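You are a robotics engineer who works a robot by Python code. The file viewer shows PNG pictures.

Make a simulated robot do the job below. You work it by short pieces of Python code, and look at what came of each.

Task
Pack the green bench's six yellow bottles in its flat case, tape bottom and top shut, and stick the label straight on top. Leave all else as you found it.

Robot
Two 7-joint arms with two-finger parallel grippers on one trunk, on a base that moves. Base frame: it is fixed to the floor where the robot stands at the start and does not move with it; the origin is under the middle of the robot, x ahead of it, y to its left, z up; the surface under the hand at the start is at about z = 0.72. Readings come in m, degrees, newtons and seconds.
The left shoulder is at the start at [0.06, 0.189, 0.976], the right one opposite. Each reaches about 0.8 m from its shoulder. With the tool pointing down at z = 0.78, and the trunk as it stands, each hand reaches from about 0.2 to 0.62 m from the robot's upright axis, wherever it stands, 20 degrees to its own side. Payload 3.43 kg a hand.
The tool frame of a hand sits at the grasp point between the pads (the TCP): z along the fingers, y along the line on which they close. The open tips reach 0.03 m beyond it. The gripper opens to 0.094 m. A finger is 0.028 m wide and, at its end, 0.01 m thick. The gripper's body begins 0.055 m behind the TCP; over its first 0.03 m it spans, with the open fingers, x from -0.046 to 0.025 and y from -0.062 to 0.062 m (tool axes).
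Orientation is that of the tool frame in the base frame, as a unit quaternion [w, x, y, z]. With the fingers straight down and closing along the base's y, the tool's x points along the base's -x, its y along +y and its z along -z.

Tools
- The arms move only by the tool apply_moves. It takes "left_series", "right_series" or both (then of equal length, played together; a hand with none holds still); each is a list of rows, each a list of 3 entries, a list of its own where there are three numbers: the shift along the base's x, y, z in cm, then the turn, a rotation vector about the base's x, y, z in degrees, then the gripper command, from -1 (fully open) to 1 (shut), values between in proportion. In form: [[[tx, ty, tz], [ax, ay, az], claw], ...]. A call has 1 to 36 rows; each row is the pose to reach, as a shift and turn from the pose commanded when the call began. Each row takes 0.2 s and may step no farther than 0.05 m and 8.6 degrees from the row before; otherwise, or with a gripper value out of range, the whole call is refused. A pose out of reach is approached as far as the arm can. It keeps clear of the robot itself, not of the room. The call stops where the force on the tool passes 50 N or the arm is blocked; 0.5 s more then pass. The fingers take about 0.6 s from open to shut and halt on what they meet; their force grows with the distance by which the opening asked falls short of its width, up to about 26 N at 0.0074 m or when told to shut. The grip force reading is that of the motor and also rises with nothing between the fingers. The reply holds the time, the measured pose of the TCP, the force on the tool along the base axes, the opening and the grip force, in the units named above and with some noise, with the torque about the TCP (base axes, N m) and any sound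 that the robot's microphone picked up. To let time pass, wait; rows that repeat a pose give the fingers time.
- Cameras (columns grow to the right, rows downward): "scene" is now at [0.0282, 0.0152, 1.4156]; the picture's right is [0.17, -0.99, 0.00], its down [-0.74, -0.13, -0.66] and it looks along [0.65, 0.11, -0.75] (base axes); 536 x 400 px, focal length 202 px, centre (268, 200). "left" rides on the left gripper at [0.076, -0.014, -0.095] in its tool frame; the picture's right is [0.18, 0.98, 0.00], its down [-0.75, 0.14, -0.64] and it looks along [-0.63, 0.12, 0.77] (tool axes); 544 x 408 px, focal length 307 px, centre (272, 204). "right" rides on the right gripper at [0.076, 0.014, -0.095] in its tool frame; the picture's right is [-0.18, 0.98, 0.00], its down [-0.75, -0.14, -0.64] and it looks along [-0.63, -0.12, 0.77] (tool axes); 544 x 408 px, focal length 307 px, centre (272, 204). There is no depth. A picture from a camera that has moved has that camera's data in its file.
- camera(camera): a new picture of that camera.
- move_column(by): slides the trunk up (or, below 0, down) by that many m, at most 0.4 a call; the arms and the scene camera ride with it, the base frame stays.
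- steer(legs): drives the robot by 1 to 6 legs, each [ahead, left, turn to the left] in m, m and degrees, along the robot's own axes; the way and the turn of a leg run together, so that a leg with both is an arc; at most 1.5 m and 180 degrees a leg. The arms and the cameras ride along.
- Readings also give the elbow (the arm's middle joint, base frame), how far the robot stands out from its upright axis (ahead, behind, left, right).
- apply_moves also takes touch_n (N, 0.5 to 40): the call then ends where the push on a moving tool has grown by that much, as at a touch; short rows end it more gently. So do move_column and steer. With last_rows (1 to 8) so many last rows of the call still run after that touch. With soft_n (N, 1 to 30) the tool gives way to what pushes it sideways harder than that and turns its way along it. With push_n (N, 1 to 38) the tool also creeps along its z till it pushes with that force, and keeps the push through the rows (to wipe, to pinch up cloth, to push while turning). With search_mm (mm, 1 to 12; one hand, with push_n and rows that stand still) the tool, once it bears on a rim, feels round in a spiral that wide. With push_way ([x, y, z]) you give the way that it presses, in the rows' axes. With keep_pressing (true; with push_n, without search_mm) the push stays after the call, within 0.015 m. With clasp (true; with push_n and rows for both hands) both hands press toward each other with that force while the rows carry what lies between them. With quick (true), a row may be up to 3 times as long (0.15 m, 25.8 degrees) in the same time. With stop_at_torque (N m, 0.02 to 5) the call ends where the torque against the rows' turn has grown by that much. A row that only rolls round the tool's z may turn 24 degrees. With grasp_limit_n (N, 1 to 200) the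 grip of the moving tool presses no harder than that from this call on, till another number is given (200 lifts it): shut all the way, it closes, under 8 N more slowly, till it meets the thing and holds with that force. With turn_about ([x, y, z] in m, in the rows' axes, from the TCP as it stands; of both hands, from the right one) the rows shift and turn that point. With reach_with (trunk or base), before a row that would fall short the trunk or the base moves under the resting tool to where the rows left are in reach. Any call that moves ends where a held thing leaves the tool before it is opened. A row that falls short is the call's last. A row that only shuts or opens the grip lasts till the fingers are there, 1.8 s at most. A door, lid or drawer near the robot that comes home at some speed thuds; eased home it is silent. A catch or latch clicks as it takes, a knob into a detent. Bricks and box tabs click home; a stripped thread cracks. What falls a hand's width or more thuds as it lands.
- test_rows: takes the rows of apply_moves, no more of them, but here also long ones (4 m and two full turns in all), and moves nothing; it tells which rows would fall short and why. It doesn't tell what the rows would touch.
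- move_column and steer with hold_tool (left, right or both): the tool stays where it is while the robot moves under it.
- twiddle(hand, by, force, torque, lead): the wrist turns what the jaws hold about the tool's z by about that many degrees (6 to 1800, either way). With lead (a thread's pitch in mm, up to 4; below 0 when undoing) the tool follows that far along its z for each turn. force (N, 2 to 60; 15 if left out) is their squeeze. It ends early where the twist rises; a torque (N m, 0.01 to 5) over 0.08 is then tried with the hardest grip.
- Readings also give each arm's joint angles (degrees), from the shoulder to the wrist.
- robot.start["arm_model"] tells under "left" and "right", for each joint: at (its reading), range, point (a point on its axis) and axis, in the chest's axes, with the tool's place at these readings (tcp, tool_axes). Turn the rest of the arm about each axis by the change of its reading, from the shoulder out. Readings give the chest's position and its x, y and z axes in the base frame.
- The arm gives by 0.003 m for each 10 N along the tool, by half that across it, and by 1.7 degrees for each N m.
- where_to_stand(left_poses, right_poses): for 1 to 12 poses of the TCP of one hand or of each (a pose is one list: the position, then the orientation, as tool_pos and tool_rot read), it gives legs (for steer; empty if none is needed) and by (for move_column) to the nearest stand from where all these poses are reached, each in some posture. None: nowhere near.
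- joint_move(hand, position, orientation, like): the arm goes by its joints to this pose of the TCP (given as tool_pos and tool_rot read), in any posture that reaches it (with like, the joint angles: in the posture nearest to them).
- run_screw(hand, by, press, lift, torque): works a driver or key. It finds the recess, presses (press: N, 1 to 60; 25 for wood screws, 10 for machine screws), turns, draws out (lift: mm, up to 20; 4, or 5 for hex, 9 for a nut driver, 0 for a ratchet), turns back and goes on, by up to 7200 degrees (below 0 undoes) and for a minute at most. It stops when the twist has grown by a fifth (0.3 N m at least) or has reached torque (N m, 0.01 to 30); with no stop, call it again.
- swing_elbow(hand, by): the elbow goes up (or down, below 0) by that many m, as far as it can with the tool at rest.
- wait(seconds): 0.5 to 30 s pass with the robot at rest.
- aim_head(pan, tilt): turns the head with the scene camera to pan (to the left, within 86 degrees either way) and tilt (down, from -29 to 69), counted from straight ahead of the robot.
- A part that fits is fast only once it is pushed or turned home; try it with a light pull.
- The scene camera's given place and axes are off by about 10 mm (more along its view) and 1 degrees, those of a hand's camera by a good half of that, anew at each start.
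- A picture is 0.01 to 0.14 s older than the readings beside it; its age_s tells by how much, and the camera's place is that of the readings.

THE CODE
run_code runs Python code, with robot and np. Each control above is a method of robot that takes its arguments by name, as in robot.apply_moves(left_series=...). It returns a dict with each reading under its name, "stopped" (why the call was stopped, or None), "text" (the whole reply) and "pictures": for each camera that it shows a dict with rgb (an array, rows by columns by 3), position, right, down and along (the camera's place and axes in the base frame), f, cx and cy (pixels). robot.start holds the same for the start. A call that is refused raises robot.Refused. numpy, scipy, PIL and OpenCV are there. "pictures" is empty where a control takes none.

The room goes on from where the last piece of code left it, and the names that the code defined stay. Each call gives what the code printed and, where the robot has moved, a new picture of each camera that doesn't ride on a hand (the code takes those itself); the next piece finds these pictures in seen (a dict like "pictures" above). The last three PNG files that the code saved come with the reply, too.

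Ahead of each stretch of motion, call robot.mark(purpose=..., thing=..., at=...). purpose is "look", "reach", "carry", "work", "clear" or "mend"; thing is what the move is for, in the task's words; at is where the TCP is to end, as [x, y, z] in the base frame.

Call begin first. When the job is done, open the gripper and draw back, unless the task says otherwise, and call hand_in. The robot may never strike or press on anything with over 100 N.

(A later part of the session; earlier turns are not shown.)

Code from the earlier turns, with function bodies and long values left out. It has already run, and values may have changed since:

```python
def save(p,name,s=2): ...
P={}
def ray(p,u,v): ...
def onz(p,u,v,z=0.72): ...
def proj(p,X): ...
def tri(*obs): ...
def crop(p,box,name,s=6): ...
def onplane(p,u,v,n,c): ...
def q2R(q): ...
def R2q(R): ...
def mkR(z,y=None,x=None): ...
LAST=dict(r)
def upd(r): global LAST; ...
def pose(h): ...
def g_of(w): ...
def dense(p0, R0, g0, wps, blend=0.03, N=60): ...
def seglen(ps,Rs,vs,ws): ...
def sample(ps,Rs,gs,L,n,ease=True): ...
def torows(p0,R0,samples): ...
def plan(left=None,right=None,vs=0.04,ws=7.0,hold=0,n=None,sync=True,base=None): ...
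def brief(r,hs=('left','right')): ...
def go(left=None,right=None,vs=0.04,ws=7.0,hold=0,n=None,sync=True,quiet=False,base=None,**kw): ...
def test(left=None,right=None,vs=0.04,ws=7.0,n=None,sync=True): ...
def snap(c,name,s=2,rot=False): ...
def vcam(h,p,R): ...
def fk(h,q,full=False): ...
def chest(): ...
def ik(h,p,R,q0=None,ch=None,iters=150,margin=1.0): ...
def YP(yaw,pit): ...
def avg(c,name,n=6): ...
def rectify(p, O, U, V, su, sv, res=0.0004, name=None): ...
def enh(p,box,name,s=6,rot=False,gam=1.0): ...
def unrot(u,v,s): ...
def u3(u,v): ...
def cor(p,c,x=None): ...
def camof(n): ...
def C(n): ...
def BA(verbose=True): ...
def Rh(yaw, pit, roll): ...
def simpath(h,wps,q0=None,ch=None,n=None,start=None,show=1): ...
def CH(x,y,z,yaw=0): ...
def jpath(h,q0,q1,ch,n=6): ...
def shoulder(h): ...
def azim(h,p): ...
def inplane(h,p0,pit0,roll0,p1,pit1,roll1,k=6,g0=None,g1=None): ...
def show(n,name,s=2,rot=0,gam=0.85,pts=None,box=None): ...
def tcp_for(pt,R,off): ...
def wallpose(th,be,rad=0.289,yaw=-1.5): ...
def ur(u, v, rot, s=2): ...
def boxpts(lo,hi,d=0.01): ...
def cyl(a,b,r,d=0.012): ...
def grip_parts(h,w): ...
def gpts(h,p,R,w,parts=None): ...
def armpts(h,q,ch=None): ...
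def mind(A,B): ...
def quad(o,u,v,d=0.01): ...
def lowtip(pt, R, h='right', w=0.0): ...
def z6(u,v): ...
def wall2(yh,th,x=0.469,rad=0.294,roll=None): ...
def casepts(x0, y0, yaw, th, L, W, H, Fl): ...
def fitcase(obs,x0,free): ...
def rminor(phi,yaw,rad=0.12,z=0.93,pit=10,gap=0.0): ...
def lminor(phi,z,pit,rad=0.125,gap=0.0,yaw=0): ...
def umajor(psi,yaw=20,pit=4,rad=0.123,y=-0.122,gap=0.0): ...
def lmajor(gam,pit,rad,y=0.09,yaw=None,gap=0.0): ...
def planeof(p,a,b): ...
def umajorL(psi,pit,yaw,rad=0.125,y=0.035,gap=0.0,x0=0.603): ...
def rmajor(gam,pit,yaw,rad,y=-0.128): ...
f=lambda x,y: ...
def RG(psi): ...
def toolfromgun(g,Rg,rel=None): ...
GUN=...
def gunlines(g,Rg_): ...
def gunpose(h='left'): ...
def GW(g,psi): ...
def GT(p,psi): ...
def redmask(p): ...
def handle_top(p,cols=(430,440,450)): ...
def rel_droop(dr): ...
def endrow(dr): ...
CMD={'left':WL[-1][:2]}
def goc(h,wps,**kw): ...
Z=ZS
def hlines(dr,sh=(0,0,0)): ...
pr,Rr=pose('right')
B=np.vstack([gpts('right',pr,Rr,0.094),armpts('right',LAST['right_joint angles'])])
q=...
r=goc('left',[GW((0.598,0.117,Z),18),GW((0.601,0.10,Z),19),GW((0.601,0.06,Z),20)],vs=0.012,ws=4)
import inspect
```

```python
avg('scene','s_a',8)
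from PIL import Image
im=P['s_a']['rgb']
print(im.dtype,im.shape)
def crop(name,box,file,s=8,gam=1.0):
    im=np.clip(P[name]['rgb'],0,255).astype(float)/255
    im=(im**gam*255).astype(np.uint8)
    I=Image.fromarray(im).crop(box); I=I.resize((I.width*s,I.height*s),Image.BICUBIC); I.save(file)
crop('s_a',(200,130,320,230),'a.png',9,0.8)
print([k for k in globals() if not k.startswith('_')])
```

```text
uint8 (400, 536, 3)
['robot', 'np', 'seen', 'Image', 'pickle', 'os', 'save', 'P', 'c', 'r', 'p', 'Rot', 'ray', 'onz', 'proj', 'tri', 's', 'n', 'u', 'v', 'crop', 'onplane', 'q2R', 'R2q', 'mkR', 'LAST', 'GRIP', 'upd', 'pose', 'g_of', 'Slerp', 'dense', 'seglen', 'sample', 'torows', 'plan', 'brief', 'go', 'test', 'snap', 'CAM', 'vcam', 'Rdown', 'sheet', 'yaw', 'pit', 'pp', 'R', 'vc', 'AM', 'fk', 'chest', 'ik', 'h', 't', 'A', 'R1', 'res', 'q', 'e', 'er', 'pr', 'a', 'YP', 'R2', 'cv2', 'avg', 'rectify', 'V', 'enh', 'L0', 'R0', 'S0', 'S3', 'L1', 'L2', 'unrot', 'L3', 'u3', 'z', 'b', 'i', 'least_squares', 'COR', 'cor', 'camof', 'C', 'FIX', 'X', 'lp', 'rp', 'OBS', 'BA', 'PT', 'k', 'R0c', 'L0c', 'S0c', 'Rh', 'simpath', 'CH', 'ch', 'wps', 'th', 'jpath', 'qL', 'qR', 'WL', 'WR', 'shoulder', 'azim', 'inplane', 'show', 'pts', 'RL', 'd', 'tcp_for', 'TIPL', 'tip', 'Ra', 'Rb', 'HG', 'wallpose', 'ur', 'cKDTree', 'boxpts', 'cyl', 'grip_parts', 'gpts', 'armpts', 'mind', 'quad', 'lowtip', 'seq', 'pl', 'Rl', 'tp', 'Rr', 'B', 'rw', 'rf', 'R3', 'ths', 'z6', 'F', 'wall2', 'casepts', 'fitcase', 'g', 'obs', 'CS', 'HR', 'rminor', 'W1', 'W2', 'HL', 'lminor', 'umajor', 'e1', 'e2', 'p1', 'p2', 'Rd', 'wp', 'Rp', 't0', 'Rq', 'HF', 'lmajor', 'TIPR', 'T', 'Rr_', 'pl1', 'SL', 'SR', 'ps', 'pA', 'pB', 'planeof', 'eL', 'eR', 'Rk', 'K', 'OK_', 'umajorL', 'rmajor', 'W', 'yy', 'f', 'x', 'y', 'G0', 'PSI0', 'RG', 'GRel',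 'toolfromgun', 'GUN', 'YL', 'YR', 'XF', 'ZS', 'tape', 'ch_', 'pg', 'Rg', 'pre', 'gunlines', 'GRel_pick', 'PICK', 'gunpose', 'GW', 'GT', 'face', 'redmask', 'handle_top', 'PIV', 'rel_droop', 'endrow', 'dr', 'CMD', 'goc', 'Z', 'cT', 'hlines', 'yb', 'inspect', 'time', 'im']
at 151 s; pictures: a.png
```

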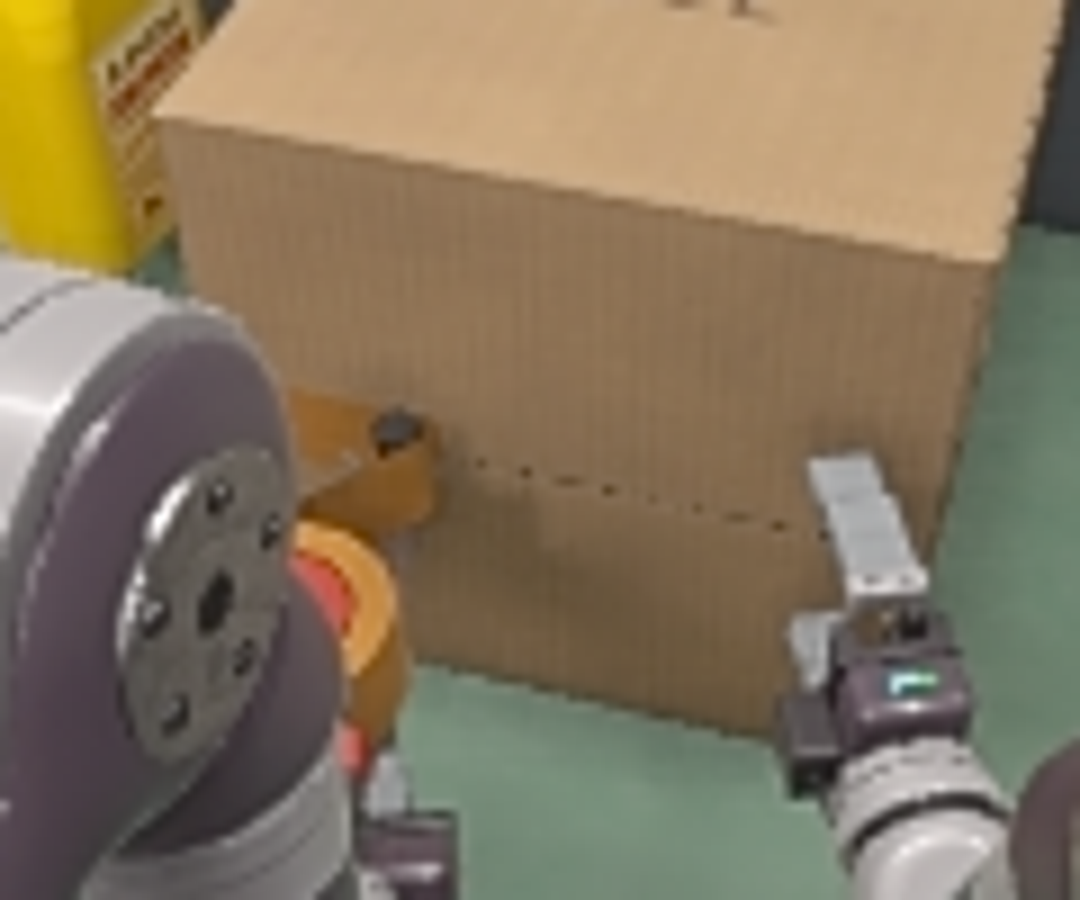

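```python
import dis
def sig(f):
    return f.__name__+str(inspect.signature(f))
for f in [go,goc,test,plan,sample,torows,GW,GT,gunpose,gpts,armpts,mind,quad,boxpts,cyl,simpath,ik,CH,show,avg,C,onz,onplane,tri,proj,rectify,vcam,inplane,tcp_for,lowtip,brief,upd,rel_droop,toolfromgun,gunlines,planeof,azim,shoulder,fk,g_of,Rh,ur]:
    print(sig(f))
print(CMD)
print(LAST.keys())
print(GW((0.6,-0.02,0.888),20))
print(gunpose())
```

```text
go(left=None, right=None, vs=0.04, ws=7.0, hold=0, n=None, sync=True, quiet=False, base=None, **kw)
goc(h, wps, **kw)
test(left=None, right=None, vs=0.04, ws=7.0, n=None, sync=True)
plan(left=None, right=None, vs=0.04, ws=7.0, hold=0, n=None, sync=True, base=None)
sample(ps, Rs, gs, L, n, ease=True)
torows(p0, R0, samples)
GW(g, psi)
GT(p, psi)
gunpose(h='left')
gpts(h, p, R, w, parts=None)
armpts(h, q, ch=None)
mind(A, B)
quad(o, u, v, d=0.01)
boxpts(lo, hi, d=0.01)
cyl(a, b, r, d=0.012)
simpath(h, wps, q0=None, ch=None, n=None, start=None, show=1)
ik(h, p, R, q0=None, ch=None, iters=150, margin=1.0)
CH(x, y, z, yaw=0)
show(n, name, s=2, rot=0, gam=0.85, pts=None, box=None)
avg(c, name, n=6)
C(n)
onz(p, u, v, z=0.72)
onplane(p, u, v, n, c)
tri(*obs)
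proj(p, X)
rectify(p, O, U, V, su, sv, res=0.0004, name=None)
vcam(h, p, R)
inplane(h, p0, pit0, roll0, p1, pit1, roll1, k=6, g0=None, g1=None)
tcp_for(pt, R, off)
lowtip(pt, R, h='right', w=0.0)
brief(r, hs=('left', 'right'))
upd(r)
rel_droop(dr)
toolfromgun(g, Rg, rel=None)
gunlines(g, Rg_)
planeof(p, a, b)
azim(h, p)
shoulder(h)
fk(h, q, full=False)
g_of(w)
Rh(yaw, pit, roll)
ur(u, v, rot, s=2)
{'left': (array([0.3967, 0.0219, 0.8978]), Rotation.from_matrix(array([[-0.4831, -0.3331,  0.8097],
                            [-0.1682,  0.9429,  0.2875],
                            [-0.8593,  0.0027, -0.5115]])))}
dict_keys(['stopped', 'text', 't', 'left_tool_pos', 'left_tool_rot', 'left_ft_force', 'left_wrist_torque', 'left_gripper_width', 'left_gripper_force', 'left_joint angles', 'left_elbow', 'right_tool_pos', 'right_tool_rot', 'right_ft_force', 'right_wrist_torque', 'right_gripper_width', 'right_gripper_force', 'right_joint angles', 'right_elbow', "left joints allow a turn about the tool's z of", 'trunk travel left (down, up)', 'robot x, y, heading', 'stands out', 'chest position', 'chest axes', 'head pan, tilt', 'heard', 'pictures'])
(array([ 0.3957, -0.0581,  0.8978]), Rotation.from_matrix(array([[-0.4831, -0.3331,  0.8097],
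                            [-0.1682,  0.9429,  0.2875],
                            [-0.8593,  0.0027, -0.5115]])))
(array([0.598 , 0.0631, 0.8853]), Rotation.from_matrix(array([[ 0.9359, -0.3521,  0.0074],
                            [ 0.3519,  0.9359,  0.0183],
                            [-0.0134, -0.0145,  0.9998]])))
at 151 s; pictures: none, as the robot has not moved
```

```python
Z=0.888
path=[((0.600,-0.02,Z),20),((0.600,-0.08,Z),28),((0.600,-0.14,Z),40),((0.600,-0.175,Z),50),((0.612,-0.190,Z),56),((0.64,-0.190,Z),56),((0.675,-0.190,Z),56),((0.675,-0.20,Z),25)]
for by in (-0.21,-0.30,-0.36,-0.42):
  for bx in (-0.004,):
    ch=CH(bx,by,1.063)
    q=np.array(LAST['left_joint angles'],float)
    print('base',bx,by)
    for g,psi in path:
        p,R=GW(g,psi)
        res=ik('left',p,R,q,ch)
        q=res[0]
        print('  ',g,psi,np.round(p,3),[np.round(x,3) if np.ndim(x)==0 else np.round(x).astype(int).tolist() for x in res])
print(LAST['left_joint angles'],LAST['stands out'],LAST['trunk travel left (down, up)'])
print({k:(v['range']) for k,v in zip(range(7),robot.start['arm_model']['left']['joints'])} if 'joints' in robot.start['arm_model']['left'] else robot.start['arm_model']['left'])
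```

```text
base -0.004 -0.21
   (0.6, -0.02, 0.888) 20 [ 0.396 -0.058  0.898] [[-29, 1, 59, 119, 49, -58, -1], np.float64(0.0), np.float64(0.036)]
   (0.6, -0.08, 0.888) 28 [ 0.403 -0.146  0.898] [[-47, 14, 48, 107, 82, -57, -13], np.float64(0.0), np.float64(0.003)]
   (0.6, -0.14, 0.888) 40 [ 0.421 -0.246  0.898] [[-56, 34, 33, 85, 110, -66, -31], np.float64(0.0), np.float64(0.005)]
   (0.6, -0.175, 0.888) 50 [ 0.442 -0.31   0.898] [[-57, 53, 20, 62, 123, -79, -43], np.float64(0.0), np.float64(0.017)]
   (0.612, -0.19, 0.888) 56 [ 0.469 -0.341  0.898] [[-56, 70, 9, 42, 127, -90, -53], np.float64(0.0), np.float64(0.004)]
   (0.64, -0.19, 0.888) 56 [ 0.497 -0.341  0.898] [[-54, 78, 3, 34, 126, -92, -59], np.float64(0.0), np.float64(0.017)]
   (0.675, -0.19, 0.888) 56 [ 0.532 -0.341  0.898] [[-51, 96, -12, 20, 124, -96, -70], np.float64(0.005), np.float64(0.884)]
   (0.675, -0.2, 0.888) 25 [ 0.475 -0.256  0.898] [[-50, 39, 23, 93, 91, -56, -30], np.float64(0.0), np.float64(0.001)]
base -0.004 -0.3
   (0.6, -0.02, 0.888) 20 [ 0.396 -0.058  0.898] [[-2, -3, 63, 122, 21, -60, 0], np.float64(0.0), np.float64(0.004)]
   (0.6, -0.08, 0.888) 28 [ 0.403 -0.146  0.898] [[-31, 5, 56, 115, 61, -57, -5], np.float64(0.0), np.float64(0.003)]
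   (0.6, -0.14, 0.888) 40 [ 0.421 -0.246  0.898] [[-47, 23, 41, 98, 97, -60, -21], np.float64(0.0), np.float64(0.014)]
   (0.6, -0.175, 0.888) 50 [ 0.442 -0.31   0.898] [[-51, 38, 30, 80, 115, -69, -34], np.float64(0.0), np.float64(0.008)]
   (0.612, -0.19, 0.888) 56 [ 0.469 -0.341  0.898] [[-50, 50, 22, 66, 122, -77, -41], np.float64(0.0), np.float64(0.002)]
   (0.64, -0.19, 0.888) 56 [ 0.497 -0.341  0.898] [[-48, 54, 20, 61, 121, -77, -45], np.float64(0.0), np.float64(0.011)]
   (0.675, -0.19, 0.888) 56 [ 0.532 -0.341  0.898] [[-45, 60, 15, 54, 120, -78, -51], np.float64(0.0), np.float64(0.023)]
   (0.675, -0.2, 0.888) 25 [ 0.475 -0.256  0.898] [[-40, 21, 44, 95, 77, -53, -22], np.float64(0.0), np.float64(0.005)]
base -0.004 -0.36
   (0.6, -0.02, 0.888) 20 [ 0.396 -0.058  0.898] [[17, -3, 63, 120, 2, -59, 0], np.float64(0.0), np.float64(0.008)]
   (0.6, -0.08, 0.888) 28 [ 0.403 -0.146  0.898] [[-16, 0, 60, 118, 45, -58, -2], np.float64(0.0), np.float64(0.005)]
   (0.6, -0.14, 0.888) 40 [ 0.421 -0.246  0.898] [[-39, 16, 47, 104, 87, -58, -16], np.float64(0.0), np.float64(0.003)]
   (0.6, -0.175, 0.888) 50 [ 0.442 -0.31   0.898] [[-45, 30, 36, 89, 108, -64, -28], np.float64(0.0), np.float64(0.007)]
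   (0.612, -0.19, 0.888) 56 [ 0.469 -0.341  0.898] [[-45, 41, 29, 76, 116, -70, -36], np.float64(0.0), np.float64(0.016)]
   (0.64, -0.19, 0.888) 56 [ 0.497 -0.341  0.898] [[-43, 45, 26, 72, 116, -71, -40], np.float64(0.0), np.float64(0.008)]
   (0.675, -0.19, 0.888) 56 [ 0.532 -0.341  0.898] [[-40, 50, 23, 65, 115, -71, -45], np.float64(0.0), np.float64(0.014)]
   (0.675, -0.2, 0.888) 25 [ 0.475 -0.256  0.898] [[-31, 15, 49, 100, 65, -52, -16], np.float64(0.0), np.float64(0.005)]
base -0.004 -0.42
   (0.6, -0.02, 0.888) 20 [ 0.396 -0.058  0.898] [[33, 0, 61, 115, -14, -55, 1], np.float64(0.0), np.float64(0.003)]
   (0.6, -0.08, 0.888) 28 [ 0.403 -0.146  0.898] [[1, -2, 62, 118, 27, -58, -1], np.float64(0.0), np.float64(0.005)]
   (0.6, -0.14, 0.888) 40 [ 0.421 -0.246  0.898] [[-29, 10, 52, 109, 74, -56, -11], np.float64(0.0), np.float64(0.003)]
   (0.6, -0.175, 0.888) 50 [ 0.442 -0.31   0.898] [[-38, 24, 41, 96, 99, -60, -23], np.float64(0.0), np.float64(0.001)]
   (0.612, -0.19, 0.888) 56 [ 0.469 -0.341  0.898] [[-39, 33, 34, 84, 109, -65, -31], np.float64(0.0), np.float64(0.012)]
   (0.64, -0.19, 0.888) 56 [ 0.497 -0.341  0.898] [[-37, 37, 32, 80, 109, -65, -35], np.float64(0.0), np.float64(0.007)]
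   (0.675, -0.19, 0.888) 56 [ 0.532 -0.341  0.898] [[-34, 42, 28, 73, 109, -65, -41], np.float64(0.0), np.float64(0.012)]
   (0.675, -0.2, 0.888) 25 [ 0.475 -0.256  0.898] [[-21, 10, 54, 104, 52, -51, -12], np.float64(0.0), np.float64(0.009)]
[-4.8, -3.8, 61.9, 122.4, 24.2, -59.1, 1.1] [0.611, 0.263, 0.268, 0.276] [-0.633, 0.357]
{'at': [-3.46, 1.61, 12.56, 111.47, -0.01, 54.37, 3.46], 'range': [[-129.0, 129.0], [-18.0, 155.0], [-26.0, 95.0], [2.0, 147.0], [-164.0, 164.0], [-115.0, 55.0], [-172.0, 172.0]], 'point': [[0.0593, 0.1887, -0.0995], [0.0592, 0.1887, 0.0005], [0.0635, 0.1884, 0.1592], [0.1357, 0.184, 0.3047], [0.2261, 0.1785, 0.2825], [0.3754, 0.1695, 0.1755], [0.3755, 0.1695, 0.1055]], 'axis': [[-0.0008, -0.0002, 1.0], [0.0604, 0.9982, 0.0002], [0.0604, 0.9982, 0.0002], [0.0604, 0.9982, 0.0002], [-0.8117, 0.049, 0.582], [0.0605, 0.9982, 0.0003], [-0.0007, -0.0002, 1.0]], 'slides': [False, False, False, False, False, False, False], 'tcp': [0.3756, 0.1695, -0.0295], 'tool_axes': [[-1.0, 0.0001, -0.0007], [0.0001, 1.0, 0.0002], [0.0007, 0.0002, -1.0]]}
at 151 s; pictures: none, as the robot has not moved
```

```python
pr,Rr=pose('right')
wr=[(pr+np.array([-0.06,-0.035,0.0]),Rh(20,0,-90),-1),(np.array([0.44,-0.33,0.91]),Rh(5,5,-90),-1),(np.array([0.40,-0.55,0.95]),Rh(-25,10,-90),-1)]
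simpath('right',wr)
print(onz(C('s_a'),395,212,0.72),onz(C('s_a'),362,152,0.72),onz(C('s_a'),400,262,0.72))
```

```text
0 [ 0.54  -0.163  0.887] [-28.  35.  60.  74.   6. -79. -91.] err 0.000 0.0 dq 6
1 [ 0.51  -0.186  0.888] [-29.  30.  64.  80.  10. -84. -91.] err 0.000 0.0 dq 6
2 [ 0.493 -0.221  0.893] [-27.  25.  67.  86.  11. -87. -90.] err 0.000 0.0 dq 6
3 [ 0.476 -0.256  0.899] [-24.  20.  70.  92.  12. -89. -89.] err 0.000 0.0 dq 6
4 [ 0.459 -0.29   0.904] [-21.  16.  72.  97.  12. -91. -89.] err 0.000 0.0 dq 6
5 [ 0.443 -0.325  0.909] [-16.  12.  73. 103.  11. -93. -88.] err 0.000 0.0 dq 6
6 [ 0.434 -0.362  0.916] [-11.   9.  73. 107.  10. -93. -88.] err 0.000 0.0 dq 5
7 [ 0.427 -0.4    0.923] [ -5.   6.  73. 111.   9. -93. -88.] err 0.000 0.0 dq 6
8 [ 0.421 -0.437  0.929] [  2.   4.  72. 114.   8. -91. -88.] err 0.000 0.0 dq 7
9 [ 0.414 -0.475  0.936] [  9.   2.  70. 116.   6. -90. -89.] err 0.000 0.0 dq 7
10 [ 0.407 -0.512  0.943] [ 16.   0.  68. 118.   4. -87. -89.] err 0.000 0.0 dq 7
11 [ 0.4  -0.55  0.95] [ 23.  -1.  66. 118.   3. -84. -90.] err 0.000 0.0 dq 7
[ 0.7527 -0.6165  0.72  ] [ 1.2029 -0.473   0.72  ] [ 0.4906 -0.6056  0.72  ]
at 151 s; pictures: none, as the robot has not moved
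```

```python
dis.dis(goc); dis.dis(plan)
```

```text
7 (base)
               POP_JUMP_IF_NONE         5 (to L3)
               LOAD_FAST_LOAD_FAST    151 (h, base)
               CONTAINS_OP              1
               POP_JUMP_IF_FALSE       11 (to L4)
       L3:     LOAD_GLOBAL              1 (pose + NULL)
               LOAD_FAST                9 (h)
               CALL                     1
               JUMP_FORWARD             3 (to L5)
       L4:     LOAD_FAST_LOAD_FAST    121 (base, h)
               BINARY_SUBSCR
       L5:     UNPACK_SEQUENCE          2
               STORE_FAST_STORE_FAST  188 (p0, R0)

 49            LOAD_GLOBAL              3 (dense + NULL)
               LOAD_FAST_LOAD_FAST    188 (p0, R0)
               LOAD_GLOBAL              4 (GRIP)
               LOAD_FAST                9 (h)
               BINARY_SUBSCR
               LOAD_FAST               10 (w)
               CALL                     4
               UNPACK_SEQUENCE          3
               STORE_FAST_STORE_FAST  222 (ps, Rs)
               STORE_FAST_LOAD_FAST   253 (gs, ps)
               LOAD_FAST_LOAD_FAST    239 (Rs, gs)
               LOAD_GLOBAL              7 (seglen + NULL)
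               LOAD_FAST_LOAD_FAST    222 (ps, Rs)
               LOAD_FAST_LOAD_FAST     35 (vs, ws)
               CALL                     4
               BUILD_LIST               4
               LOAD_FAST_LOAD_FAST    137 (D, h)
               STORE_SUBSCR
               JUMP_BACKWARD           76 (to L1)

 46    L6:     END_FOR
               POP_TOP

 50            LOAD_GLOBAL              9 (len + NULL)
               LOAD_FAST                8 (D)
               CALL                     1
               LOAD_CONST               3 (2)
               COMPARE_OP              88 (bool(==))
               POP_JUMP_IF_FALSE       93 (to L7)
               LOAD_FAST                6 (sync)
               TO_BOOL
               POP_JUMP_IF_FALSE       86 (to L7)
               LOAD_GLOBAL              9 (len + NULL)
               LOAD_FAST                8 (D)
               LOAD_CONST               1 ('left')
               BINARY_SUBSCR
               LOAD_CONST               4 (3)
               BINARY_SUBSCR
               CALL                     1
               LOAD_GLOBAL              9 (len + NULL)
               LOAD_FAST                8 (D)
               LOAD_CONST               2 ('right')
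               BINARY_SUBSCR
               LOAD_CONST               4 (3)
               BINARY_SUBSCR
               CALL                     1
               COMPARE_OP              88 (bool(==))
               POP_JUMP_IF_FALSE       50 (to L7)

 51            LOAD_GLOBAL             10 (np)
               LOAD_ATTR               13 (maximum + NULL|self)
               LOAD_FAST                8 (D)
               LOAD_CONST               1 ('left')
               BINARY_SUBSCR
               LOAD_CONST               4 (3)
               BINARY_SUBSCR
               LOAD_FAST                8 (D)
               LOAD_CONST               2 ('right')
               BINARY_SUBSCR
               LOAD_CONST               4 (3)
               BINARY_SUBSCR
               CALL                     2
               STORE_FAST              16 (L)
               LOAD_FAST               16 (L)
               LOAD_FAST                8 (D)
               LOAD_CONST               1 ('left')
               BINARY_SUBSCR
               LOAD_CONST               4 (3)
               STORE_SUBSCR
               LOAD_FAST               16 (L)
               LOAD_FAST                8 (D)
               LOAD_CONST               2 ('right')
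               BINARY_SUBSCR
               LOAD_CONST               4 (3)
               STORE_SUBSCR

 52    L7:     LOAD_FAST                5 (n)
               POP_JUMP_IF_NOT_NONE    73 (to L8)
               LOAD_GLOBAL             15 (max + NULL)
               LOAD_CONST               5 (1)
               LOAD_GLOBAL             17 (int + NULL)
               LOAD_GLOBAL             10 (np)
               LOAD_ATTR               19 (ceil + NULL|self)
               LOAD_GLOBAL             15 (max + NULL)
               LOAD_CONST               6 (<code object <genexpr> at 0x7f73ae5b2670, file "code4", line 52>)
               MAKE_FUNCTION
               LOAD_FAST                8 (D)
               LOAD_ATTR               21 (values + NULL|self)
               CALL                     0
               GET_ITER
               CALL                     0
               CALL                     1
               LOAD_CONST               7 (1e-06)
               BINARY_OP               10 (-)
               CALL                     1
               CALL                     1
               CALL                     2
               STORE_FAST               5 (n)

 53    L8:     BUILD_MAP                0
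               STORE_FAST              17 (out)

 54            LOAD_FAST                8 (D)
               LOAD_ATTR               23 (items + NULL|self)
               CALL                     0
               GET_ITER
       L9:     FOR_ITER                62 (to L10)
               UNPACK_SEQUENCE          2
               STORE_FAST               9 (h)
               STORE_FAST              18 (d)

 55            LOAD_GLOBAL             25 (sample + NULL)
               BUILD_LIST               0
               LOAD_FAST               18 (d)
               LIST_EXTEND              1
               LOAD_FAST                5 (n)
               LIST_APPEND              1
               CALL_INTRINSIC_1         6 (INTRINSIC_LIST_TO_TUPLE)
               CALL_FUNCTION_EX         0
               STORE_FAST              19 (S)
               LOAD_FAST               19 (S)
               LOAD_FAST               19 (S)
               LOAD_CONST               8 (-1)
               BINARY_SUBSCR
               BUILD_LIST               1
               LOAD_FAST                4 (hold)
               BINARY_OP                5 (*)
               BINARY_OP               13 (+=)
               STORE_FAST              19 (S)

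 56            LOAD_GLOBAL             27 (torows + NULL)
               LOAD_FAST               18 (d)
               LOAD_CONST               9 (0)
               BINARY_SUBSCR
               LOAD_CONST               9 (0)
               BINARY_SUBSCR
               LOAD_FAST               18 (d)
               LOAD_CONST               5 (1)
               BINARY_SUBSCR
               LOAD_CONST               9 (0)
               BINARY_SUBSCR
               LOAD_FAST               19 (S)
               CALL                     3
               LOAD_FAST               17 (out)
               LOAD_FAST                9 (h)
               LOAD_CONST              10 ('_series')
               BINARY_OP                0 (+)
               STORE_SUBSCR
               JUMP_BACKWARD           64 (to L9)

 54   L10:     END_FOR
               POP_TOP

 57            LOAD_FAST               17 (out)
               RETURN_VALUE

Disassembly of <code object <genexpr> at 0x7f73ae5b2670, file "code4", line 52>:
  52           RETURN_GENERATOR
               POP_TOP
       L1:     RESUME                   0
               LOAD_FAST                0 (.0)
               GET_ITER
       L2:     FOR_ITER                19 (to L3)
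               STORE_FAST               1 (d)
               LOAD_GLOBAL              1 (sum + NULL)
               LOAD_FAST                1 (d)
               LOAD_CONST               0 (3)
               BINARY_SUBSCR
               CALL                     1
               YIELD_VALUE              0
               RESUME                   5
               POP_TOP
               JUMP_BACKWARD           21 (to L2)
       L3:     END_FOR
               POP_TOP
               RETURN_CONST             1 (None)

  --   L4:     CALL_INTRINSIC_1         3 (INTRINSIC_STOPITERATION_ERROR)
               RERAISE                  1
ExceptionTable:
  L1 to L4 -> L4 [0] lasti
at 151 s; pictures: none, as the robot has not moved
```

```python
def mv(left=None,right=None,**kw):
    base={h:CMD[h] for h in CMD}
    r=go(left=left,right=right,base=base,**kw)
    for h,w in (('left',left),('right',right)):
        if w is None: continue
        if r is not None and r['stopped'] is None: CMD[h]=(np.array(w[-1][0],float),w[-1][1])
        else: CMD.pop(h,None)
    return r
def GWg(g,psi,grip=1):
    p,R=GW(g,psi); return (p,R,grip)
robot.mark(purpose='work',thing='tape along the bottom seam',at=list(GW((0.600,-0.03,0.8895),21)[0]))
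r=mv(left=[GWg((0.600,-0.03,0.8895),21)],right=wr,vs=0.035)
print(gunpose()[0])
avg('scene','s_a',4); crop('s_a',(200,130,320,230),'a.png',9,0.8)
```

```text
t 154.2 stopped: None
left pos [ 0.3945 -0.0707  0.8996] z [ 0.798  0.303 -0.52 ] y [-0.361  0.932 -0.012] F [-8.5, 0.8, -4.9] T [-0.22, 0.45, 0.61] w 0.026 gf 26.5 q [-32.4, 2.0, 56.7, 118.4, 54.6, -57.0, -2.0]
right pos [ 0.3994 -0.5516  0.949 ] z [ 0.893 -0.417 -0.17 ] y [-0.155  0.068 -0.986] F [-0.1, 1.0, -0.3] T [0.0, -0.02, 0.02] w 0.0939 gf 0.0 q [22.5, -0.3, 65.4, 118.8, 2.6, -84.1, -89.9]
  | left joints allow a turn about the tool's z of: [180.0, -180.0]
  | right joints allow a turn about the tool's z of: [260.0, -80.0]
  | robot x, y, heading: [-0.0074, -0.2124, 0.1]
  | chest position: [-0.0048, -0.2105, 1.0628]
  | heard: rip, rip
[ 0.5975 -0.0266  0.8881]
at 154 s; pictures: scene, a.png
```

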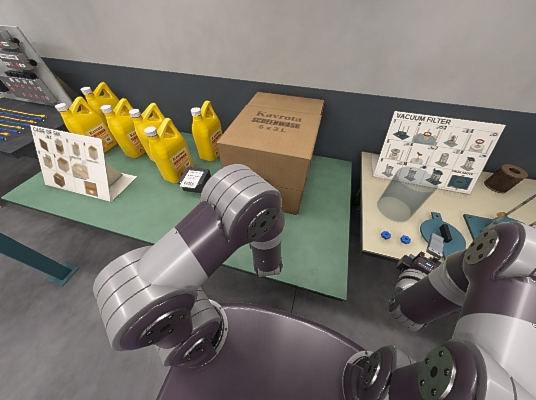

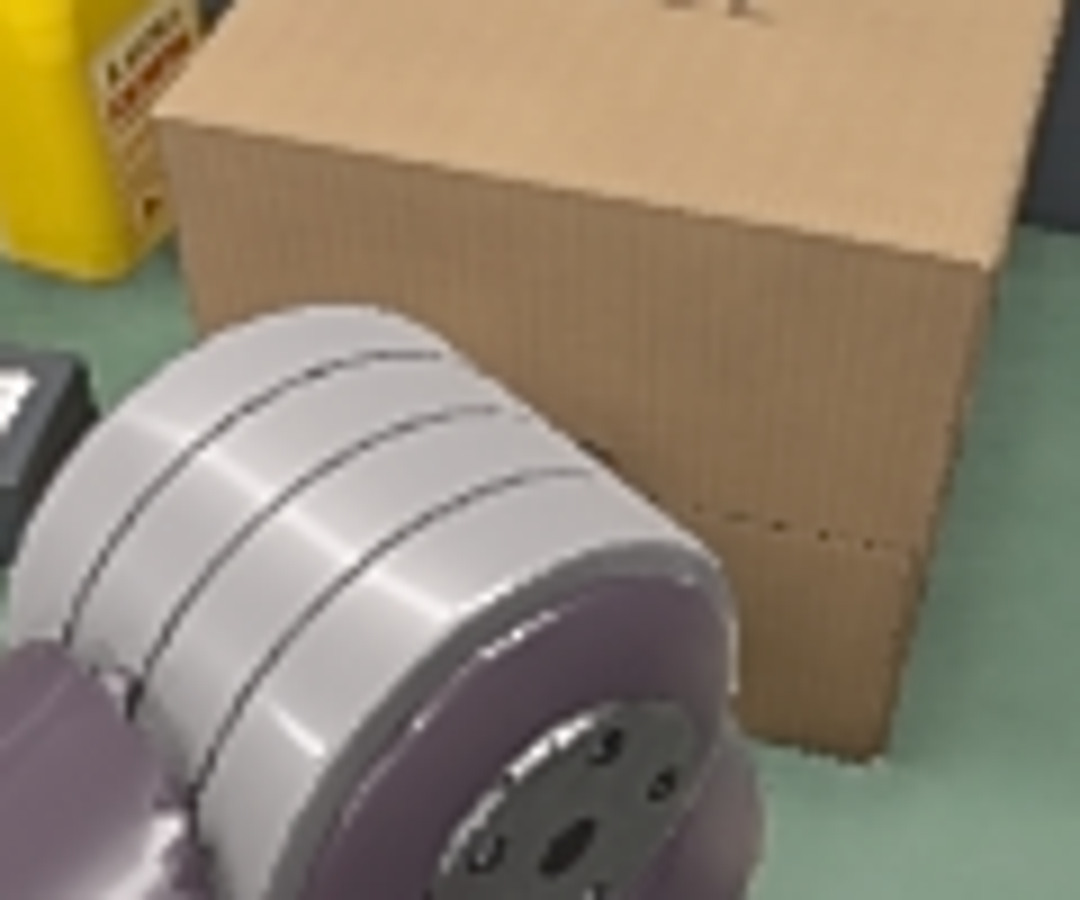

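```python
robot.mark(purpose='work',thing='tape along the bottom seam',at=list(pose('left')[0]))
r=robot.steer(legs=[[0,-0.17,0]],hold_tool='left'); upd(r); brief(r)
CMD.pop('right',None)
print(gunpose()[0])
avg('scene','s_a',4); avg('right','r_a',2); show('s_a','a.png'); show('r_a','b.png')
```

```text
t 158.0 stopped: None
left pos [ 0.3938 -0.0711  0.8997] z [ 0.8    0.298 -0.521] y [-0.356  0.934 -0.013] F [-9.0, -0.6, -3.6] T [-0.27, 0.49, 0.25] w 0.0264 gf 25.2 q [18.6, -3.1, 61.3, 120.8, 1.6, -57.5, 0.9]
right pos [ 0.3998 -0.7209  0.9501] z [ 0.893 -0.417 -0.17 ] y [-0.155  0.068 -0.986] F [0.4, 0.3, -0.2] T [0.01, -0.01, 0.0] w 0.0939 gf 0.0 q [22.4, -0.3, 65.4, 118.8, 2.7, -84.1, -89.9]
  | robot x, y, heading: [-0.0057, -0.3806, -0.1]
  | chest position: [-0.0048, -0.3801, 1.0631]
[ 0.5971 -0.0282  0.888 ]
at 158 s; pictures: scene, a.png, b.png
```

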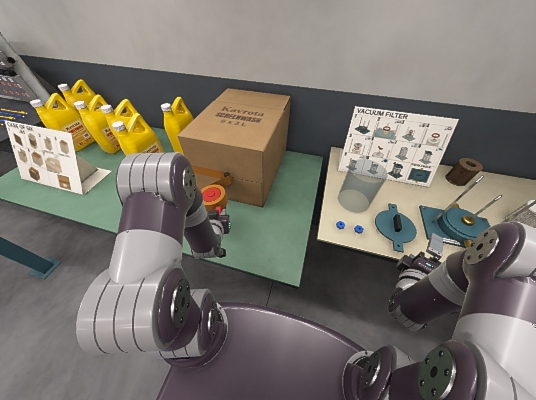

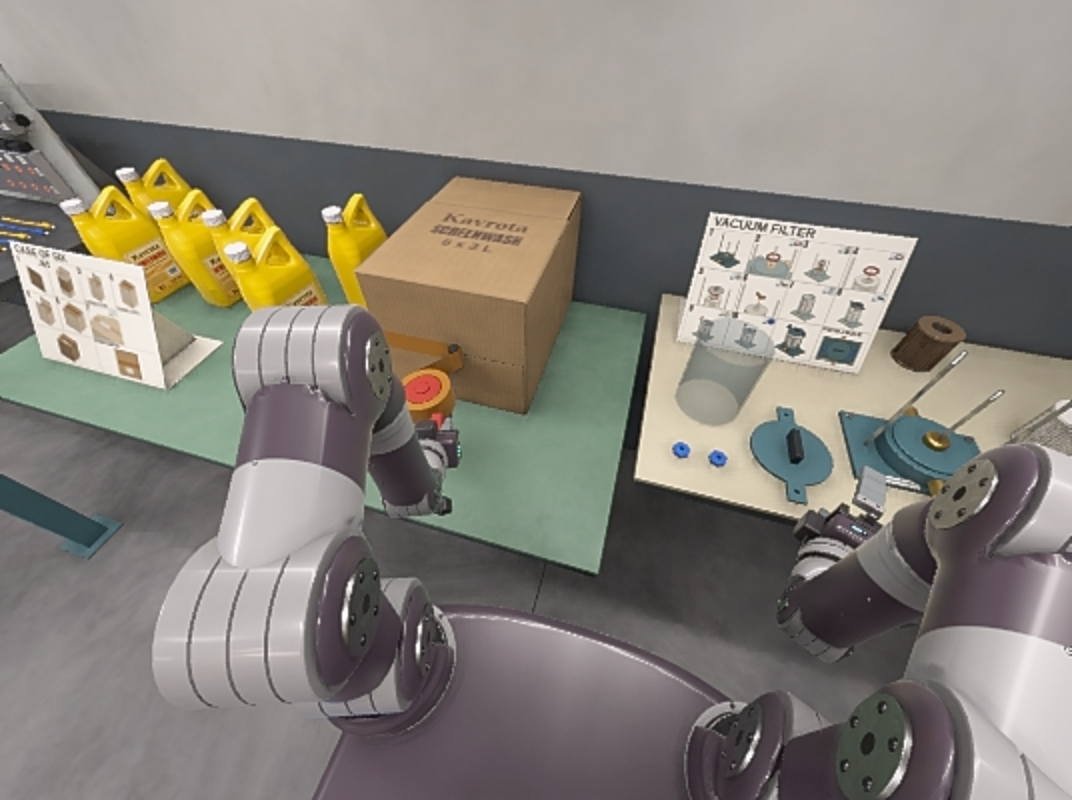

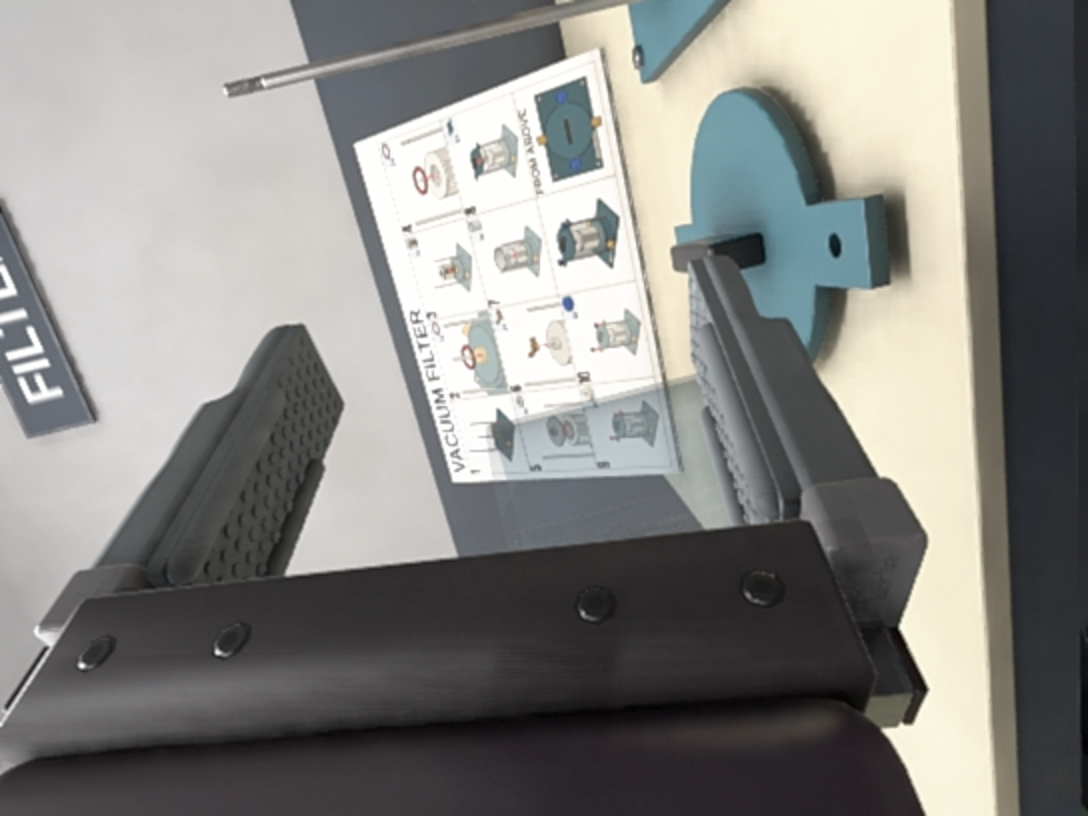

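```python
avg('scene','s_a',8); crop('s_a',(170,80,300,215),'a.png',8,0.8)
c=C('s_a')
def px(u,v,box=(170,80),s=8): return (box[0]+u/s-0.5, box[1]+v/s-0.5)
print(proj(c,np.array([0.61,-0.177,0.7203])),proj(c,np.array([0.61,-0.177,1.052])),proj(c,np.array([0.61,0.179,1.052])))
```

```text
[264.3789 207.1617] [263.2788 150.2992] [176.5   135.363]
at 158 s; pictures: a.png
```

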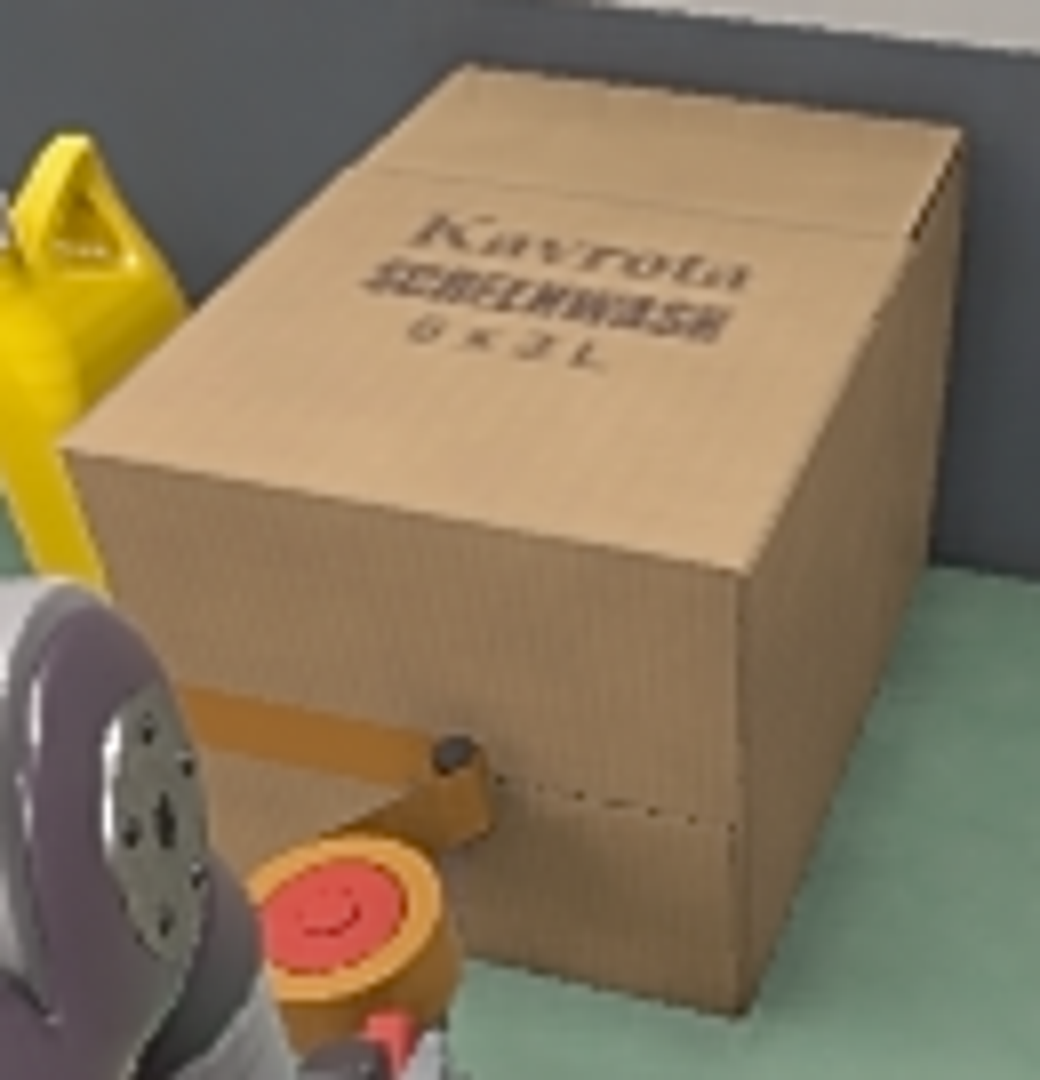

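```python
def cp(u,v,box=(170,80),s=8,o=0.0): return (box[0]+u/s-o, box[1]+v/s-o)
for o in (0,0.5):
    print(onz(c,*cp(742,1018,o=o),0.7203),onz(c,*cp(930,567,o=o),0.7203),onz(c,*cp(742,577,o=o),1.052),onz(c,*cp(62,447,o=o),1.052),onz(c,*cp(962,128,o=o),1.052),onz(c,*cp(466,66,o=o),1.052))
    print(onplane(c,*cp(738,828,o=o),np.array([1,0,0]),np.array([0.609,0,0])) if True else '')
g=gunpose()[0]
print(proj(c,g+[0,0,0.027]), cp(453,752))
```

```text
[ 0.6073 -0.1695  0.7203] [ 1.0833 -0.1816  0.7203] [ 0.599  -0.1782  1.052 ] [0.6081 0.1724 1.052 ] [ 1.088  -0.1776  1.052 ] [1.0917 0.1645 1.052 ]
[ 0.609  -0.3673  1.52  ]
[ 0.6096 -0.1662  0.7203] [ 1.0875 -0.1775  0.7203] [ 0.6014 -0.1757  1.052 ] [0.6107 0.1762 1.052 ] [ 1.0932 -0.1739  1.052 ] [1.0972 0.1698 1.052 ]
[ 0.609  -0.3674  1.5199]
[229.1972 173.3306] (226.625, 174.0)
at 158 s; pictures: none, as the robot has not moved
```

```python
def onx(c,u,v,x):
    d=c['along']+c['right']*(u-c['cx'])/c['f']+c['down']*(v-c['cy'])/c['f']
    t=(x-c['position'][0])/d[0]; return c['position']+t*d
def ony(c,u,v,y):
    d=c['along']+c['right']*(u-c['cx'])/c['f']+c['down']*(v-c['cy'])/c['f']
    t=(y-c['position'][1])/d[1]; return c['position']+t*d
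c={k:(np.array(v,float) if k in('position','right','down','along') else v) for k,v in C('s_a').items()}
print(onx(c,*cp(453,752),0.597),onx(c,*cp(738,828),0.608),onx(c,*cp(500,778),0.608),onx(c,*cp(200,688),0.608),onx(c,*cp(200,748),0.608))
print(gunpose()[0], pose('left')[0], CMD['left'][0])
```

```text
[ 0.597  -0.0152  0.908 ] [ 0.608  -0.1701  0.8826] [ 0.608  -0.0342  0.8841] [0.608  0.1411 0.9071] [0.608  0.1557 0.859 ]
[ 0.5971 -0.0282  0.888 ] [ 0.3938 -0.0711  0.8997] [ 0.3964 -0.0717  0.8993]
at 158 s; pictures: none, as the robot has not moved
```

```python
Z=0.8895
w=[GWg((0.6005,-0.10,Z),24),GWg((0.601,-0.165,Z),28),GWg((0.602,-0.176,Z),36),GWg((0.607,-0.183,Z),47),GWg((0.617,-0.183,Z),56)]
test(left=w)
robot.mark(purpose='work',thing='tape along the bottom seam',at=list(w[-1][0]))
r=mv(left=w,vs=0.03,ws=6,hold=2)
print(gunpose()[0])
avg('scene','s_a',4); crop('s_a',(170,80,300,215),'a.png',8,0.8); avg('left','l_a',2); show('l_a','b.png')
```

```text
9 rows: every row is in reach
t 160.5 stopped: None
left pos [ 0.4654 -0.3352  0.898 ] z [ 0.455  0.711 -0.537] y [-0.849  0.528 -0.02 ] F [-11.4, -2.9, -3.7] T [-0.4, 0.31, 1.34] w 0.0265 gf 25.9 q [-42.4, 37.8, 28.9, 81.1, 116.1, -67.7, -33.2]
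  | left joints allow a turn about the tool's z of: [140.0, -220.0]
  | robot x, y, heading: [-0.0058, -0.3805, -0.1]
  | chest position: [-0.0052, -0.3823, 1.0636]
  | heard: rip
[ 0.6012 -0.1783  0.8828]
at 160 s; pictures: scene, a.png, b.png
```

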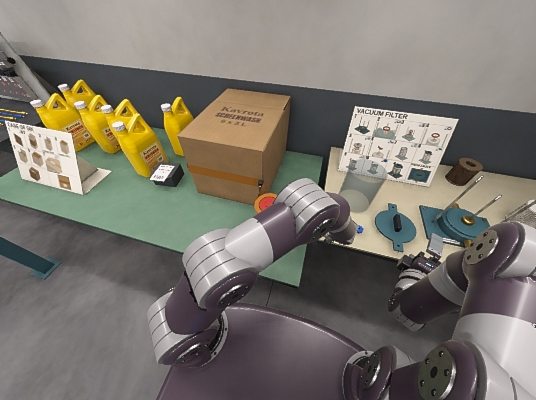

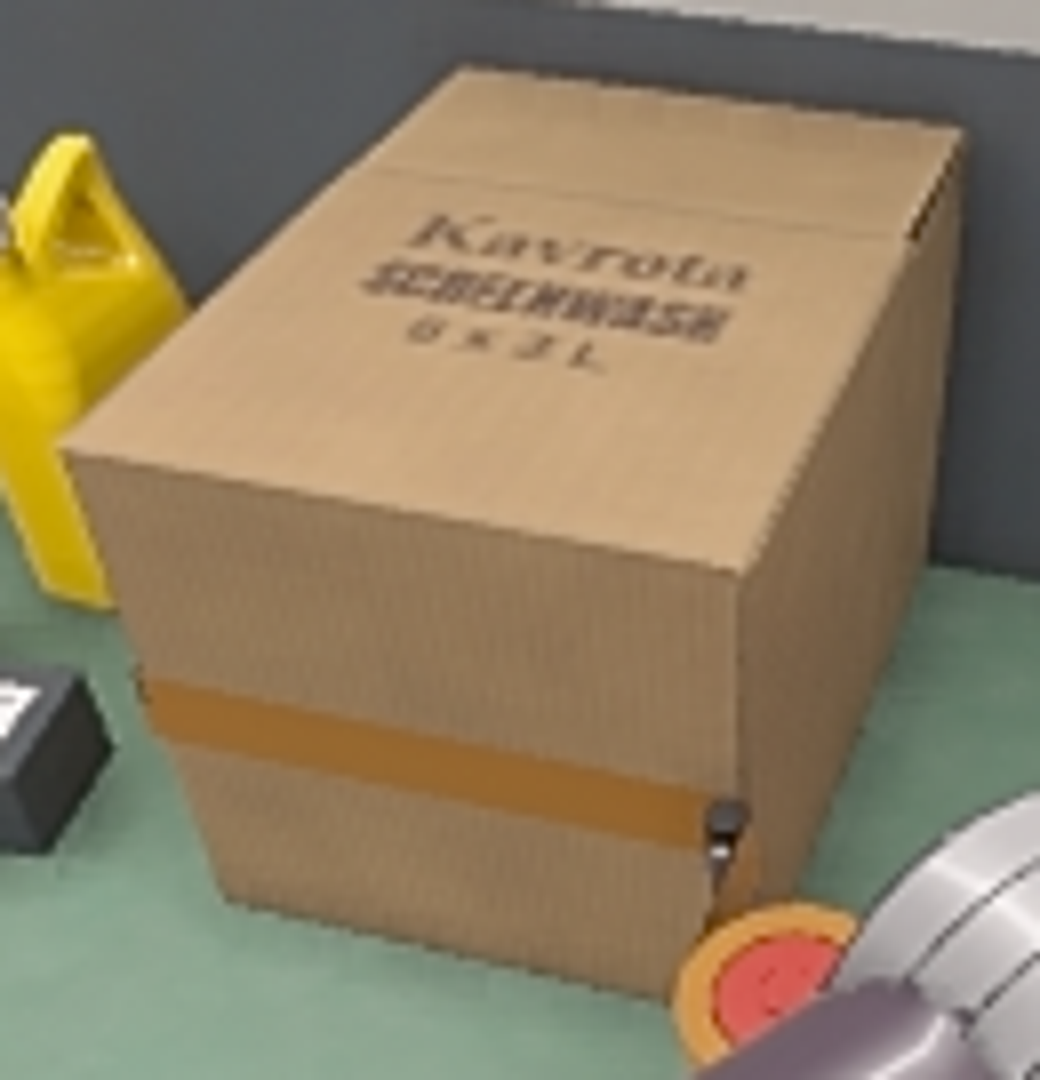

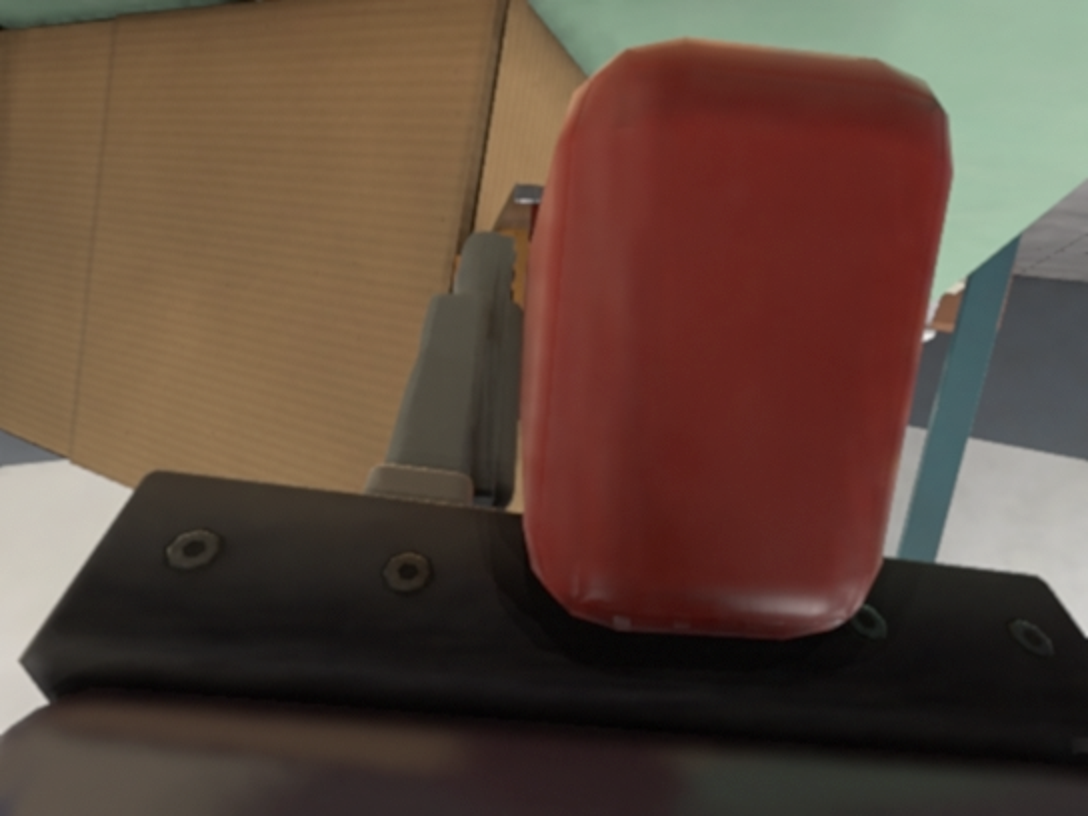

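```python
w=[GWg((0.610,-0.189,Z),56),GWg((0.618,-0.187,Z),56),GWg((0.635,-0.183,Z),56),GWg((0.682,-0.181,Z),56)]
robot.mark(purpose='work',thing='tape tail on the end wall',at=list(w[-1][0]))
r=mv(left=w,vs=0.012,ws=6,hold=2)
print(gunpose()[0])
avg('scene','s_a',4); crop('s_a',(170,80,300,215),'a.png',8,0.8); avg('left','l_a',2); show('l_a','b.png')
```

```text
t 162.3 stopped: None
left pos [ 0.5292 -0.3335  0.8966] z [ 0.423  0.729 -0.538] y [-0.871  0.492 -0.019] F [-13.1, -0.2, -5.5] T [-0.49, 0.21, 2.52] w 0.0472 gf 25.3 q [-37.0, 48.4, 22.0, 68.5, 117.2, -70.1, -42.8]
  | left joints allow a turn about the tool's z of: [130.0, -230.0]
  | robot x, y, heading: [-0.0057, -0.3804, -0.1]
  | chest position: [-0.0047, -0.382, 1.0636]
  | heard: rip
[ 0.6582 -0.171   0.881 ]
at 162 s; pictures: scene, a.png, b.png
```

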